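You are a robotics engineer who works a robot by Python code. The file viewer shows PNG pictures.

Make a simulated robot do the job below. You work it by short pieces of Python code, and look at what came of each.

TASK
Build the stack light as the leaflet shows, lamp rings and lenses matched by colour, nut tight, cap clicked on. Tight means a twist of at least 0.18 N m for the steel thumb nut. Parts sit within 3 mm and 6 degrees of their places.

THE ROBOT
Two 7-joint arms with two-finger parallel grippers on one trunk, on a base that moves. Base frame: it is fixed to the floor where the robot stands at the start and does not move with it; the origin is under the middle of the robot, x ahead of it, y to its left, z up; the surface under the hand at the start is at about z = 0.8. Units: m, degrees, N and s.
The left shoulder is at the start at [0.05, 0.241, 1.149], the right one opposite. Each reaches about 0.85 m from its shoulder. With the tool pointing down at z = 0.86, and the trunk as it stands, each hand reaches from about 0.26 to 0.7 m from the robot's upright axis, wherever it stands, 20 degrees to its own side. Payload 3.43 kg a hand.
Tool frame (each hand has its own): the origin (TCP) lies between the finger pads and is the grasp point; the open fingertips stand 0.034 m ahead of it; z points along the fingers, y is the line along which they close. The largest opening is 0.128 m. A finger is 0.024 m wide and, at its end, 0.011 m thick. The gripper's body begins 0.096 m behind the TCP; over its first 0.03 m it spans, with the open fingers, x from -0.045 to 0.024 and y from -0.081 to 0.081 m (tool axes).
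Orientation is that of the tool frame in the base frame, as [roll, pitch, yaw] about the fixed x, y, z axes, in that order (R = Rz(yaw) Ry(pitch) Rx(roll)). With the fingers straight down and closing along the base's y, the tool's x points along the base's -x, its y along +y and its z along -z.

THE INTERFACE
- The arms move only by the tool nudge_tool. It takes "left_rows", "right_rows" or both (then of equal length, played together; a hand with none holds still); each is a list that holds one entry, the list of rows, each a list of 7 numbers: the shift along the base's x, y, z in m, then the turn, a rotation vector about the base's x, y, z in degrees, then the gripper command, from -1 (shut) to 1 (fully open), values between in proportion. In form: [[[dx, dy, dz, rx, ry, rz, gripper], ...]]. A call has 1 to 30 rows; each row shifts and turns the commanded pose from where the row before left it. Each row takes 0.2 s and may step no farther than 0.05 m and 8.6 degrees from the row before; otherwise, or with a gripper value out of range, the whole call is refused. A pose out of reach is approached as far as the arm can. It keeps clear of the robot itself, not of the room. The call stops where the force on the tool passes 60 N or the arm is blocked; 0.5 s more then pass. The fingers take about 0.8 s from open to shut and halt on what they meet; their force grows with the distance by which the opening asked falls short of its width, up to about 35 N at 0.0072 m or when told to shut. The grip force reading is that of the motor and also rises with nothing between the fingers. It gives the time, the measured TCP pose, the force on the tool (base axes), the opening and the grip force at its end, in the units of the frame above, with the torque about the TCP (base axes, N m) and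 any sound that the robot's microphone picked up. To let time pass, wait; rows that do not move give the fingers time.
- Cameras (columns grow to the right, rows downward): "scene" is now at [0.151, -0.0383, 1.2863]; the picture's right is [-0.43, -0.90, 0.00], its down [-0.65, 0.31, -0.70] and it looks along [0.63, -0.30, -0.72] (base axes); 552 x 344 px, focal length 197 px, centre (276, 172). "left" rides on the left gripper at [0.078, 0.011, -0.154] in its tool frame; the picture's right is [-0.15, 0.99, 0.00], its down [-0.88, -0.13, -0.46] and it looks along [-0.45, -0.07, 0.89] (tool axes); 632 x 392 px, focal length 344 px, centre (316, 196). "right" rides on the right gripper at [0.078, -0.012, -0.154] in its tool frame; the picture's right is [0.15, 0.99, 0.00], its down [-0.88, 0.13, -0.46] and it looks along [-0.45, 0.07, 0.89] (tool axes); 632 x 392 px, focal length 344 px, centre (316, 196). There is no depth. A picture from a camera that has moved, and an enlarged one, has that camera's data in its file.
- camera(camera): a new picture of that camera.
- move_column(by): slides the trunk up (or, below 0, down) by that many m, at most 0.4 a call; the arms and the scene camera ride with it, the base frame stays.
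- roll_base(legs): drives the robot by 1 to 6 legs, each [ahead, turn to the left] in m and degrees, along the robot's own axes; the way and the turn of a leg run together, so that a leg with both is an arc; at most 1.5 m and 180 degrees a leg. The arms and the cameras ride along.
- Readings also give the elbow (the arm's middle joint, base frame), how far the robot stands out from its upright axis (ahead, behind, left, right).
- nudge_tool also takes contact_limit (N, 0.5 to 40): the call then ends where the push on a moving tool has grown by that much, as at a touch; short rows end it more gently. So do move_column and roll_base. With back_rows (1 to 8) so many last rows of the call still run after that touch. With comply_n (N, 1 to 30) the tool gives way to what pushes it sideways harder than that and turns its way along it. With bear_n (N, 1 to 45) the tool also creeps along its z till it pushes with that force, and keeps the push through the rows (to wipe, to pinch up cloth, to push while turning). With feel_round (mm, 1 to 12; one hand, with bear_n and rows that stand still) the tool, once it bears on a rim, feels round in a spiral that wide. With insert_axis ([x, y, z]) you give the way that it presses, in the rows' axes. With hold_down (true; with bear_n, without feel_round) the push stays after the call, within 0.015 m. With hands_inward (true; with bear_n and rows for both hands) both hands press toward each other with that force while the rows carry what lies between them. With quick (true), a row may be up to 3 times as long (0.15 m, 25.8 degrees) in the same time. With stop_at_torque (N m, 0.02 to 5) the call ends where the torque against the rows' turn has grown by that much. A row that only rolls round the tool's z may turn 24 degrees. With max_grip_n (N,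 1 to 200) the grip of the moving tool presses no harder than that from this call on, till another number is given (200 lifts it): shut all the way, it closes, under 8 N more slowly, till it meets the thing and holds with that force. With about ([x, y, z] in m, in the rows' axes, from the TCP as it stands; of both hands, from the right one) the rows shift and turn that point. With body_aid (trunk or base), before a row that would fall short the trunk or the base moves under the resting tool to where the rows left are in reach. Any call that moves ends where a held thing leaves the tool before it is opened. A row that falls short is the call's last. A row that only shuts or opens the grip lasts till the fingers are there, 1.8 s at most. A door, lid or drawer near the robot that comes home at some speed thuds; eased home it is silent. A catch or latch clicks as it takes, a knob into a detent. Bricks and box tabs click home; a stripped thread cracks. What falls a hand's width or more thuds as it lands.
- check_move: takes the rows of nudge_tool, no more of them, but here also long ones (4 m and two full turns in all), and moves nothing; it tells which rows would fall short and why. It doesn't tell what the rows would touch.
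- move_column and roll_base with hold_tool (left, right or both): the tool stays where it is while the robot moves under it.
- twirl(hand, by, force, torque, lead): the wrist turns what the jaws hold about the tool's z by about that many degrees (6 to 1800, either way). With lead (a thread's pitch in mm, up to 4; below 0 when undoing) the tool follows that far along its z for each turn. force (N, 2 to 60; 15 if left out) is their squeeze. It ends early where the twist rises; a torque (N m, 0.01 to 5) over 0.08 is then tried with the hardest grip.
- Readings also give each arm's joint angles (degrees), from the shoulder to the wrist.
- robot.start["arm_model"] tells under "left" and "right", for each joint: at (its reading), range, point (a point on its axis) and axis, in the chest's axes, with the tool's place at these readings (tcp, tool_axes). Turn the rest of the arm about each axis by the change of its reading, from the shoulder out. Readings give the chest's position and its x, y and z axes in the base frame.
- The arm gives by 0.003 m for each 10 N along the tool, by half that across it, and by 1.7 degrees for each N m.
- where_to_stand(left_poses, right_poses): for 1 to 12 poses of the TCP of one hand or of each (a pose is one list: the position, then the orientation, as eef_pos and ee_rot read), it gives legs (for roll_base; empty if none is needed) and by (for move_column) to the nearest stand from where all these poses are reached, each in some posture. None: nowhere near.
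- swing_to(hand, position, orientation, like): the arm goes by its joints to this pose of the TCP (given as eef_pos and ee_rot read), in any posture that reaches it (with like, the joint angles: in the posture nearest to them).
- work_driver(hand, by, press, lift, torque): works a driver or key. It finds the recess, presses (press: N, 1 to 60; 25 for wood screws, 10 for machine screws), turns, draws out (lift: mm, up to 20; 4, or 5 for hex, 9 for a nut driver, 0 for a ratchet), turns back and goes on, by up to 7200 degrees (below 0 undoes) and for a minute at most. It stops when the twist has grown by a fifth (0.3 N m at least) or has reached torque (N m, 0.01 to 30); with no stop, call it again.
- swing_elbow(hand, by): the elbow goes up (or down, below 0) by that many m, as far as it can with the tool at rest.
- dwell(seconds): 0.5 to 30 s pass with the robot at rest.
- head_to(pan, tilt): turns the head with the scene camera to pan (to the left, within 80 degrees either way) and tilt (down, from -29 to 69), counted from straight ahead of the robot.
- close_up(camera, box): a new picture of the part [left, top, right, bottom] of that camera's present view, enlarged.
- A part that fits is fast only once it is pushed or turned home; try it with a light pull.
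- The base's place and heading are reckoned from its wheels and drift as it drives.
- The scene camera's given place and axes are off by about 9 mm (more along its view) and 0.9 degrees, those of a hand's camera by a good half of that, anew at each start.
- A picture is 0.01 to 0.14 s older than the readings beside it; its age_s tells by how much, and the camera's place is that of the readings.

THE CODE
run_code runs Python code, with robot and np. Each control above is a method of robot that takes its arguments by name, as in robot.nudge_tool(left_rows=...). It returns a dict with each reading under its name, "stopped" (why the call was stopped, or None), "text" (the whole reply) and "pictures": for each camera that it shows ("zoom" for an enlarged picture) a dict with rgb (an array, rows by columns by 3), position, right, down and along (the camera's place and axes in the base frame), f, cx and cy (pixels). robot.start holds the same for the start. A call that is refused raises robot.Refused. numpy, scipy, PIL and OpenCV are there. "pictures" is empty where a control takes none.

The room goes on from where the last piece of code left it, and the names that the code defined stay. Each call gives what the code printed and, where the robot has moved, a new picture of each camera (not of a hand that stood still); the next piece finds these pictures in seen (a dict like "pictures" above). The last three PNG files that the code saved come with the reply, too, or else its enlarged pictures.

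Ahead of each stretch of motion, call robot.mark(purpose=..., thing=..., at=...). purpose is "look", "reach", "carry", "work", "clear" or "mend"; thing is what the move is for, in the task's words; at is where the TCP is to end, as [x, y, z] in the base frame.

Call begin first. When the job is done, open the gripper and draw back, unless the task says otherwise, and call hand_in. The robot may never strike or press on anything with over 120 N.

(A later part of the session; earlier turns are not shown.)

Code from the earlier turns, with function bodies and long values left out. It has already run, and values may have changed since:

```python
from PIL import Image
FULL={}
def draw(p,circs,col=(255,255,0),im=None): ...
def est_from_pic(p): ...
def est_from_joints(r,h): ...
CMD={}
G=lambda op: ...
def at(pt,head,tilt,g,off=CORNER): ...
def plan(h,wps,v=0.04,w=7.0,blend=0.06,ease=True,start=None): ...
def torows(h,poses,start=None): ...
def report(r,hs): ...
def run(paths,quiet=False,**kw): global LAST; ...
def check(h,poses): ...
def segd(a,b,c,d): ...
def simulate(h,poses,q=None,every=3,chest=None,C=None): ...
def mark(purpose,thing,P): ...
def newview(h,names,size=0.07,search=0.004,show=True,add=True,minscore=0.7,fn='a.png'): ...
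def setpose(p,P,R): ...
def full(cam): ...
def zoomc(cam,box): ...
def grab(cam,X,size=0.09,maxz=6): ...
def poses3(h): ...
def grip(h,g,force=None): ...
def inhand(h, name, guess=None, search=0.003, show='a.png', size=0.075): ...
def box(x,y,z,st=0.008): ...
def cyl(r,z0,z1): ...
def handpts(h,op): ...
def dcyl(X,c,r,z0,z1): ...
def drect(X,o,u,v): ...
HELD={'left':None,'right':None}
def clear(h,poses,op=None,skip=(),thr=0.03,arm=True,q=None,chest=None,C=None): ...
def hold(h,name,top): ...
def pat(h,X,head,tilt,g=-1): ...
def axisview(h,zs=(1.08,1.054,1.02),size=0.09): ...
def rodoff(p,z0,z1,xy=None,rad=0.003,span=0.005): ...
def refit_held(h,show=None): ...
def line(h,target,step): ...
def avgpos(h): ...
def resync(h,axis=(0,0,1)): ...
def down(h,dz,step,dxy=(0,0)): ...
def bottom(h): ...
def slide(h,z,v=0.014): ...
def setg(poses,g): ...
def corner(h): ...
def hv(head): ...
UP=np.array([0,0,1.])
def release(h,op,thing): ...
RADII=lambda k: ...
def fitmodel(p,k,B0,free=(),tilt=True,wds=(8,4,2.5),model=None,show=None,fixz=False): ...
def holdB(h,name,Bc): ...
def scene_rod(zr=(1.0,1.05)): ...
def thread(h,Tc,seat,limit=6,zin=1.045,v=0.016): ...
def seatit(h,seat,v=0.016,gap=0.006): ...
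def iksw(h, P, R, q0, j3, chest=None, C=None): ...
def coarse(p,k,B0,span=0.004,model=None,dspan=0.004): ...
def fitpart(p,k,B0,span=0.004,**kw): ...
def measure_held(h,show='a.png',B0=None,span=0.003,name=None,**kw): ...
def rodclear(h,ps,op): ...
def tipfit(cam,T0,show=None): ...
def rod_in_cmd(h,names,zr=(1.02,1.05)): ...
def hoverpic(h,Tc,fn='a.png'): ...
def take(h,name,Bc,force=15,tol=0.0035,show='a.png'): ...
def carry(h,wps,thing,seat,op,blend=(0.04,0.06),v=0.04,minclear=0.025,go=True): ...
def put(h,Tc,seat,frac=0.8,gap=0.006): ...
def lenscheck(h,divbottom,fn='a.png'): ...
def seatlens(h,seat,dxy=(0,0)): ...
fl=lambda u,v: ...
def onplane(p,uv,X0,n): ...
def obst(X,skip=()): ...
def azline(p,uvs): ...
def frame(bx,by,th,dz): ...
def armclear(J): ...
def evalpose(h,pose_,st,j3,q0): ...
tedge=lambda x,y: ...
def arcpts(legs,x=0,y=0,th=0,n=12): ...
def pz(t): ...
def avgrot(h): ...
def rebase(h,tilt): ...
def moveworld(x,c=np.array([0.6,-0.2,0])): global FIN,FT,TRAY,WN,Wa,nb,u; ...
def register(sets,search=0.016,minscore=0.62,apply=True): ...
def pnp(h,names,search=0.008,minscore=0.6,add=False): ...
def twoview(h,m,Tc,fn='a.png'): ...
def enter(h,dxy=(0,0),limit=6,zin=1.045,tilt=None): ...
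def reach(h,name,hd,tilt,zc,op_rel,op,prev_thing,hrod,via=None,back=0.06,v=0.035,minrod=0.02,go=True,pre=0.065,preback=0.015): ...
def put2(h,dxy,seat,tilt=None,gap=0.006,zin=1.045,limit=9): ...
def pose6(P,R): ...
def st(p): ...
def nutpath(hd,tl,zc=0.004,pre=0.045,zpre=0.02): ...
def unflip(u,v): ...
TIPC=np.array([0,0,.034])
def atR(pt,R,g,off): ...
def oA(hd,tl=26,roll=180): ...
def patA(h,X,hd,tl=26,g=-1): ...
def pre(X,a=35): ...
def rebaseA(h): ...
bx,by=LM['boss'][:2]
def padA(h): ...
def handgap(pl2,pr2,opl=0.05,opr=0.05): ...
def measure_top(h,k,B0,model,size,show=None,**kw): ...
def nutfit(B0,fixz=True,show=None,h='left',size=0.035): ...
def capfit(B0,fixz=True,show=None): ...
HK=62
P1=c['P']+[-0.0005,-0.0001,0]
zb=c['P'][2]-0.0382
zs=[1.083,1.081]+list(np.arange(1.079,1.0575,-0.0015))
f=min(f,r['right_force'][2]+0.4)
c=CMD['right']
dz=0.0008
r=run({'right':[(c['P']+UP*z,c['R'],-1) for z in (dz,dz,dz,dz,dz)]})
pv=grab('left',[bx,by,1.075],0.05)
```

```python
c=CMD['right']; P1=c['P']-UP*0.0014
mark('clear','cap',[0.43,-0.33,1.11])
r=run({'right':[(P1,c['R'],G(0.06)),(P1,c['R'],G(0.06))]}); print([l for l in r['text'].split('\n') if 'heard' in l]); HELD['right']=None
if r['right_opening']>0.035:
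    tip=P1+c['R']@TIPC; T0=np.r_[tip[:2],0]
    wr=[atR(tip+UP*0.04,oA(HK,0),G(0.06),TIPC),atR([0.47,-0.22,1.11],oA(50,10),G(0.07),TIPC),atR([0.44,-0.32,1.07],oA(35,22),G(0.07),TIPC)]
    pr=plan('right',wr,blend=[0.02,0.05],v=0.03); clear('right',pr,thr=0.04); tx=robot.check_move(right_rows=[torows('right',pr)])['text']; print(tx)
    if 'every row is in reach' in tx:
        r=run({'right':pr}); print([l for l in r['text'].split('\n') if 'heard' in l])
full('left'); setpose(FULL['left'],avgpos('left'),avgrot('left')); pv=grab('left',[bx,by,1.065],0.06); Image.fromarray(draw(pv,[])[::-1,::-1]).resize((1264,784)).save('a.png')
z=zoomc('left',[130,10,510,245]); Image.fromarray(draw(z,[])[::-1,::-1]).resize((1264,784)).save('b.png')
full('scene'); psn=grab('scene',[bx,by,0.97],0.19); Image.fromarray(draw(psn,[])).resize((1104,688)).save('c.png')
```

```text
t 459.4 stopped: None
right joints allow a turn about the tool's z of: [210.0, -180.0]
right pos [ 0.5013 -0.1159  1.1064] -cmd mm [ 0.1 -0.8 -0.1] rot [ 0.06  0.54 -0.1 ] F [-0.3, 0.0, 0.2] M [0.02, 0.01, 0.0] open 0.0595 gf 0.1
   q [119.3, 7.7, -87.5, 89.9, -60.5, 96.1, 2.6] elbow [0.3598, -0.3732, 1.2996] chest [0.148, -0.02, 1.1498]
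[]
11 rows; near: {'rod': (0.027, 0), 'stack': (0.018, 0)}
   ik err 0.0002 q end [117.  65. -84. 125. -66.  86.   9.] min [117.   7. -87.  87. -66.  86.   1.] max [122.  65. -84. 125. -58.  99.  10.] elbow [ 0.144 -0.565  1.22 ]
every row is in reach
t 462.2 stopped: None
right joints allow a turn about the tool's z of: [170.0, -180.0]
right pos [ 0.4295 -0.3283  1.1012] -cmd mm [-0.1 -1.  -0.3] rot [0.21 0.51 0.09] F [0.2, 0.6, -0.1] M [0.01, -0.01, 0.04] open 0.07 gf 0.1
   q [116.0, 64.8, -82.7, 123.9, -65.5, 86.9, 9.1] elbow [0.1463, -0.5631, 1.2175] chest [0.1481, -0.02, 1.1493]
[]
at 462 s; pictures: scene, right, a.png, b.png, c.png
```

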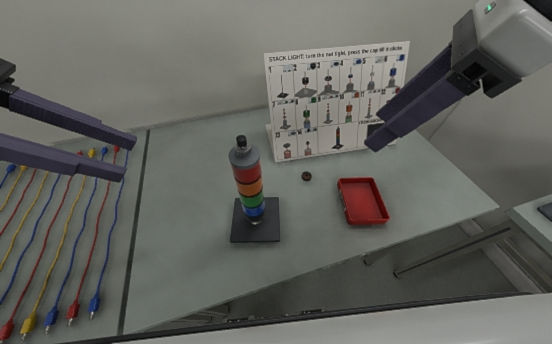

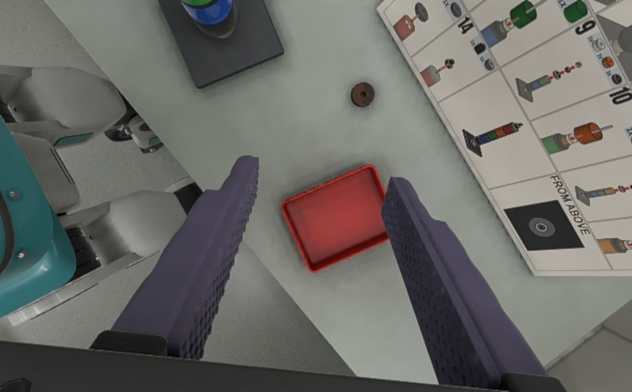

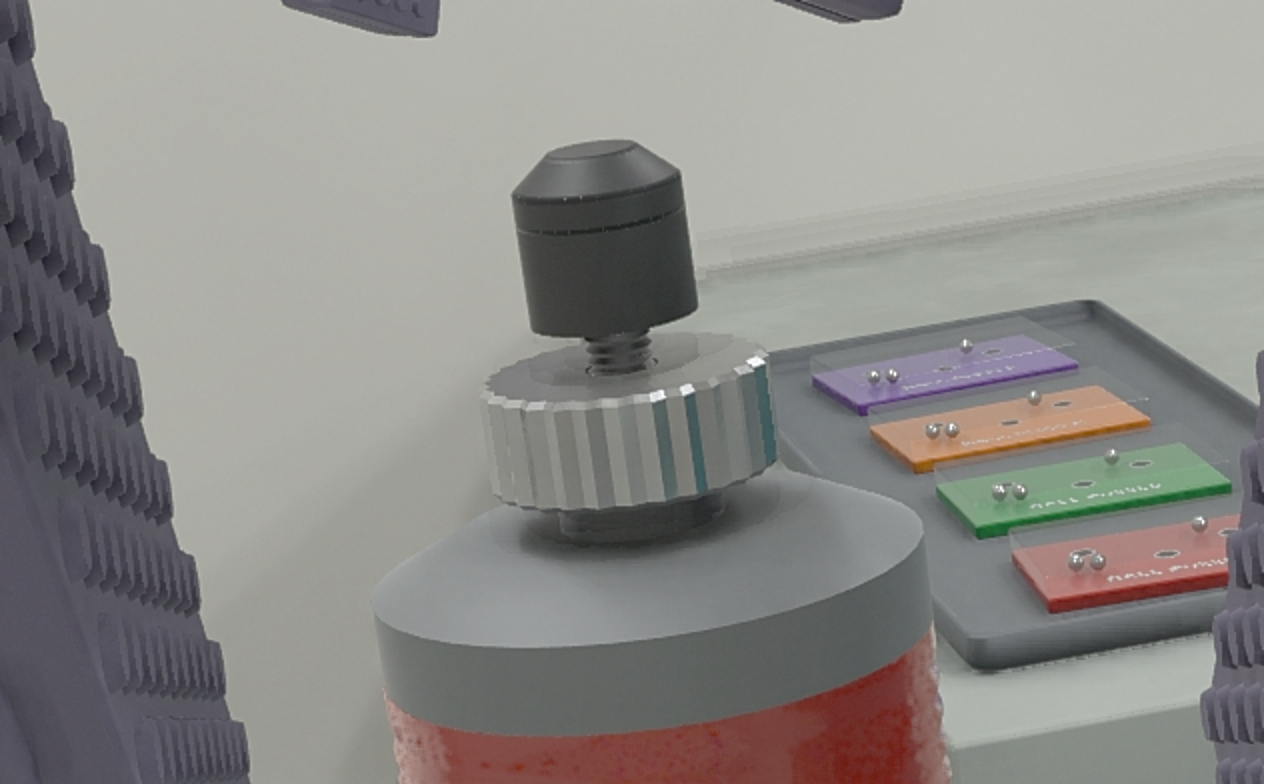

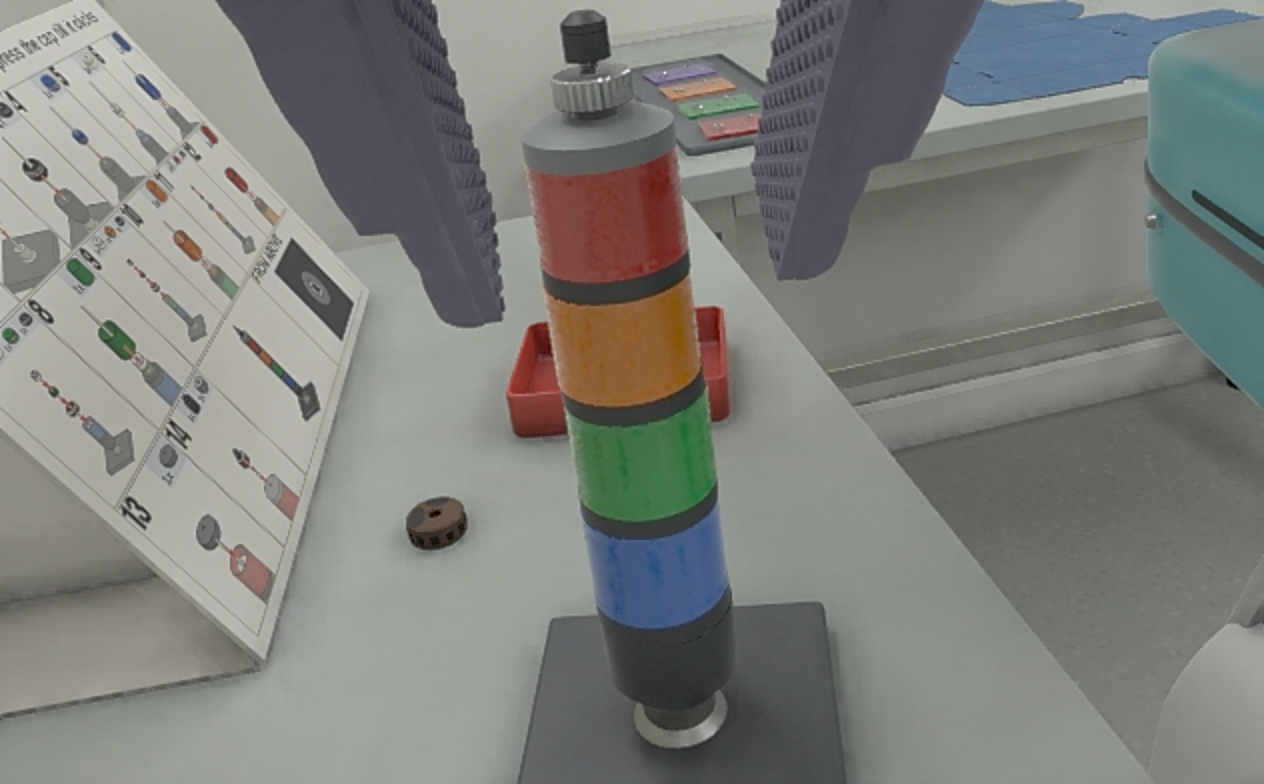

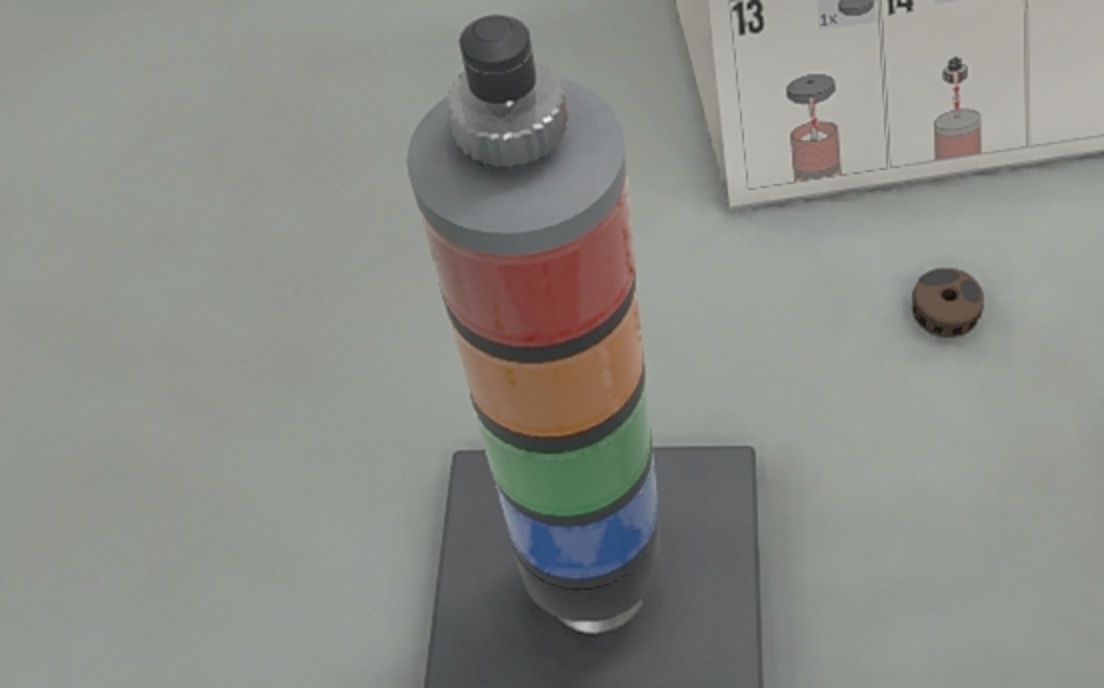

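```python
full('right'); z1=zoomc('right',[445,105,550,170]); 
full('scene'); z2=zoomc('scene',[235,35,445,166])
Image.fromarray(np.rot90(draw(z1,[])).copy()).resize((588,948)).save('a.png'); Image.fromarray(draw(z2,[])).resize((1656,1032)).save('b.png')
```

```text
at 462 s; pictures: a.png, b.png
```

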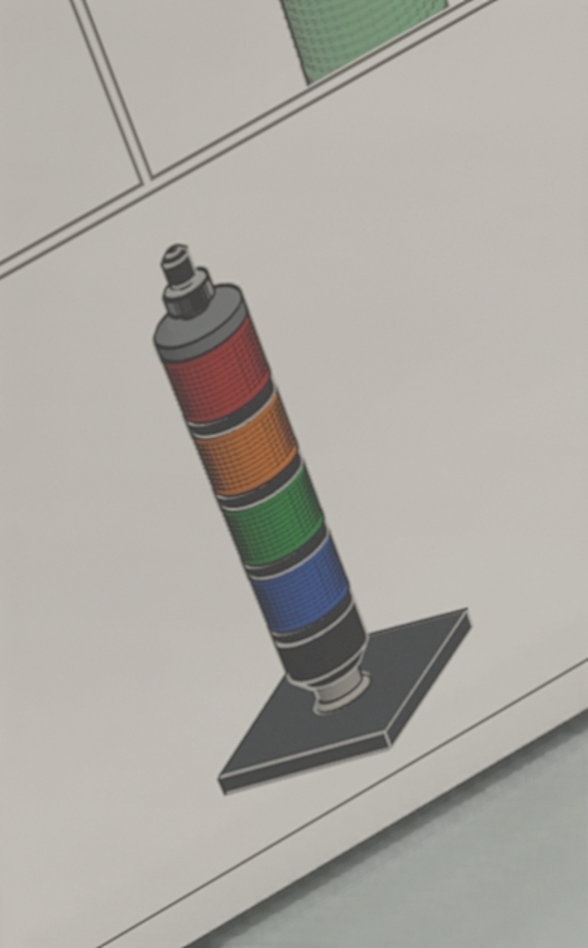

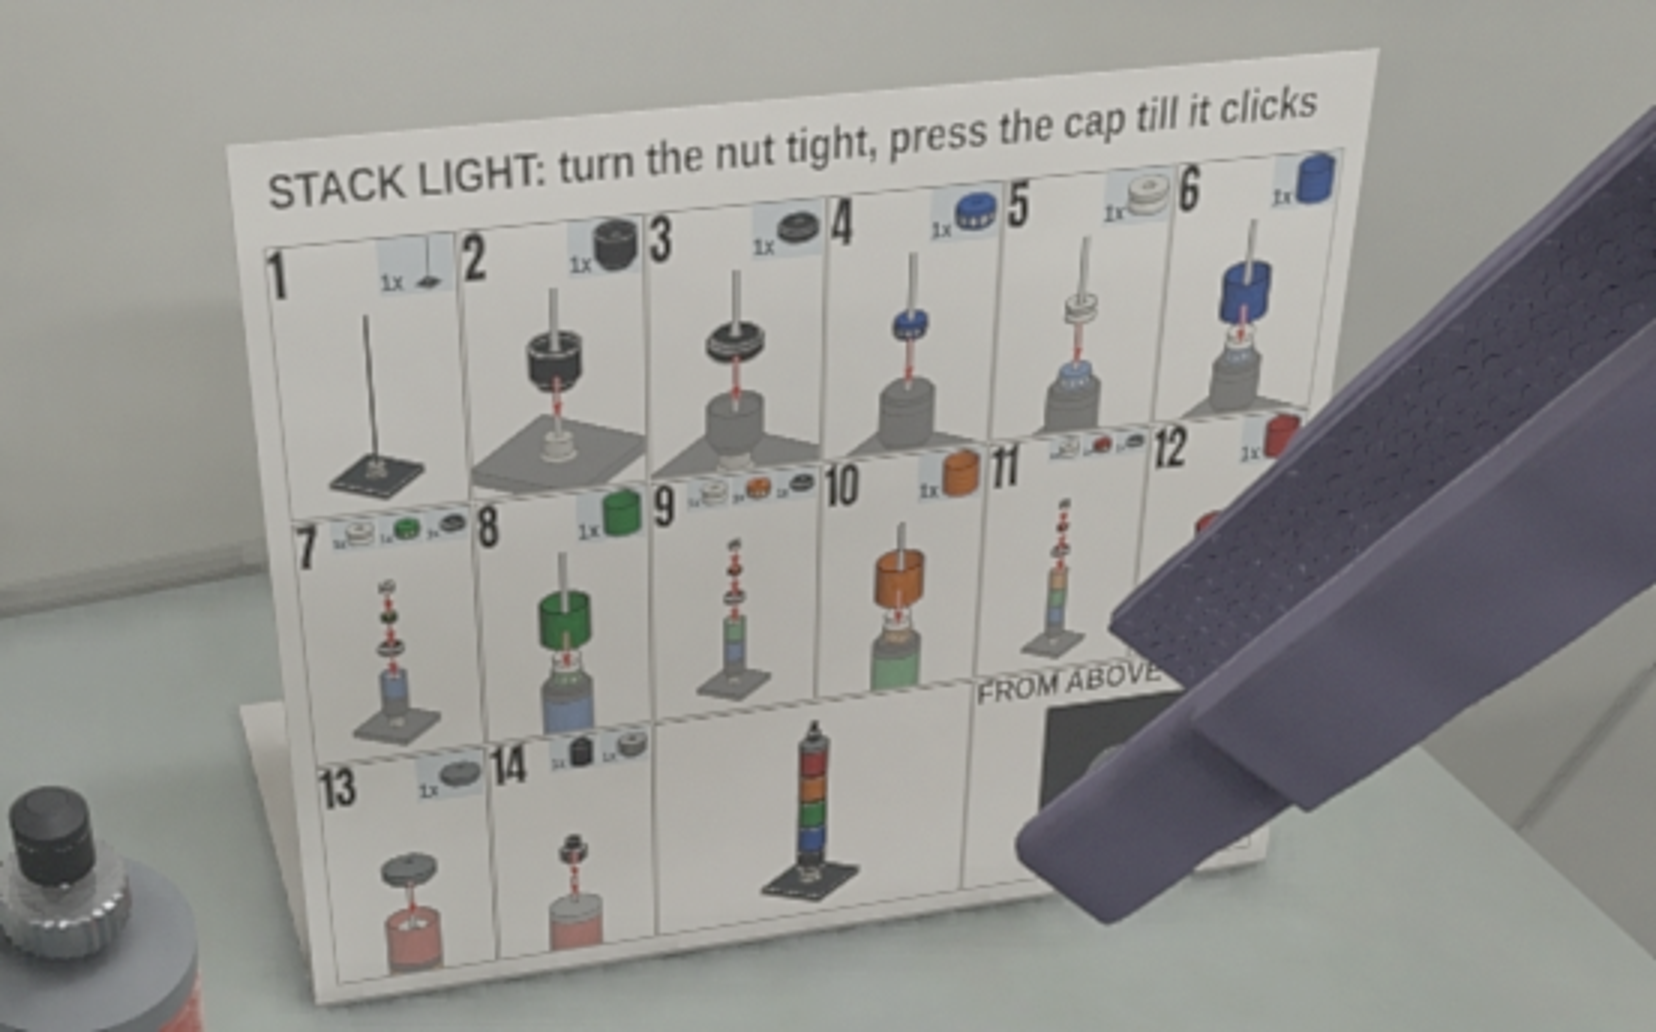

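Request:
hand_in()

```text
Handed in.
```

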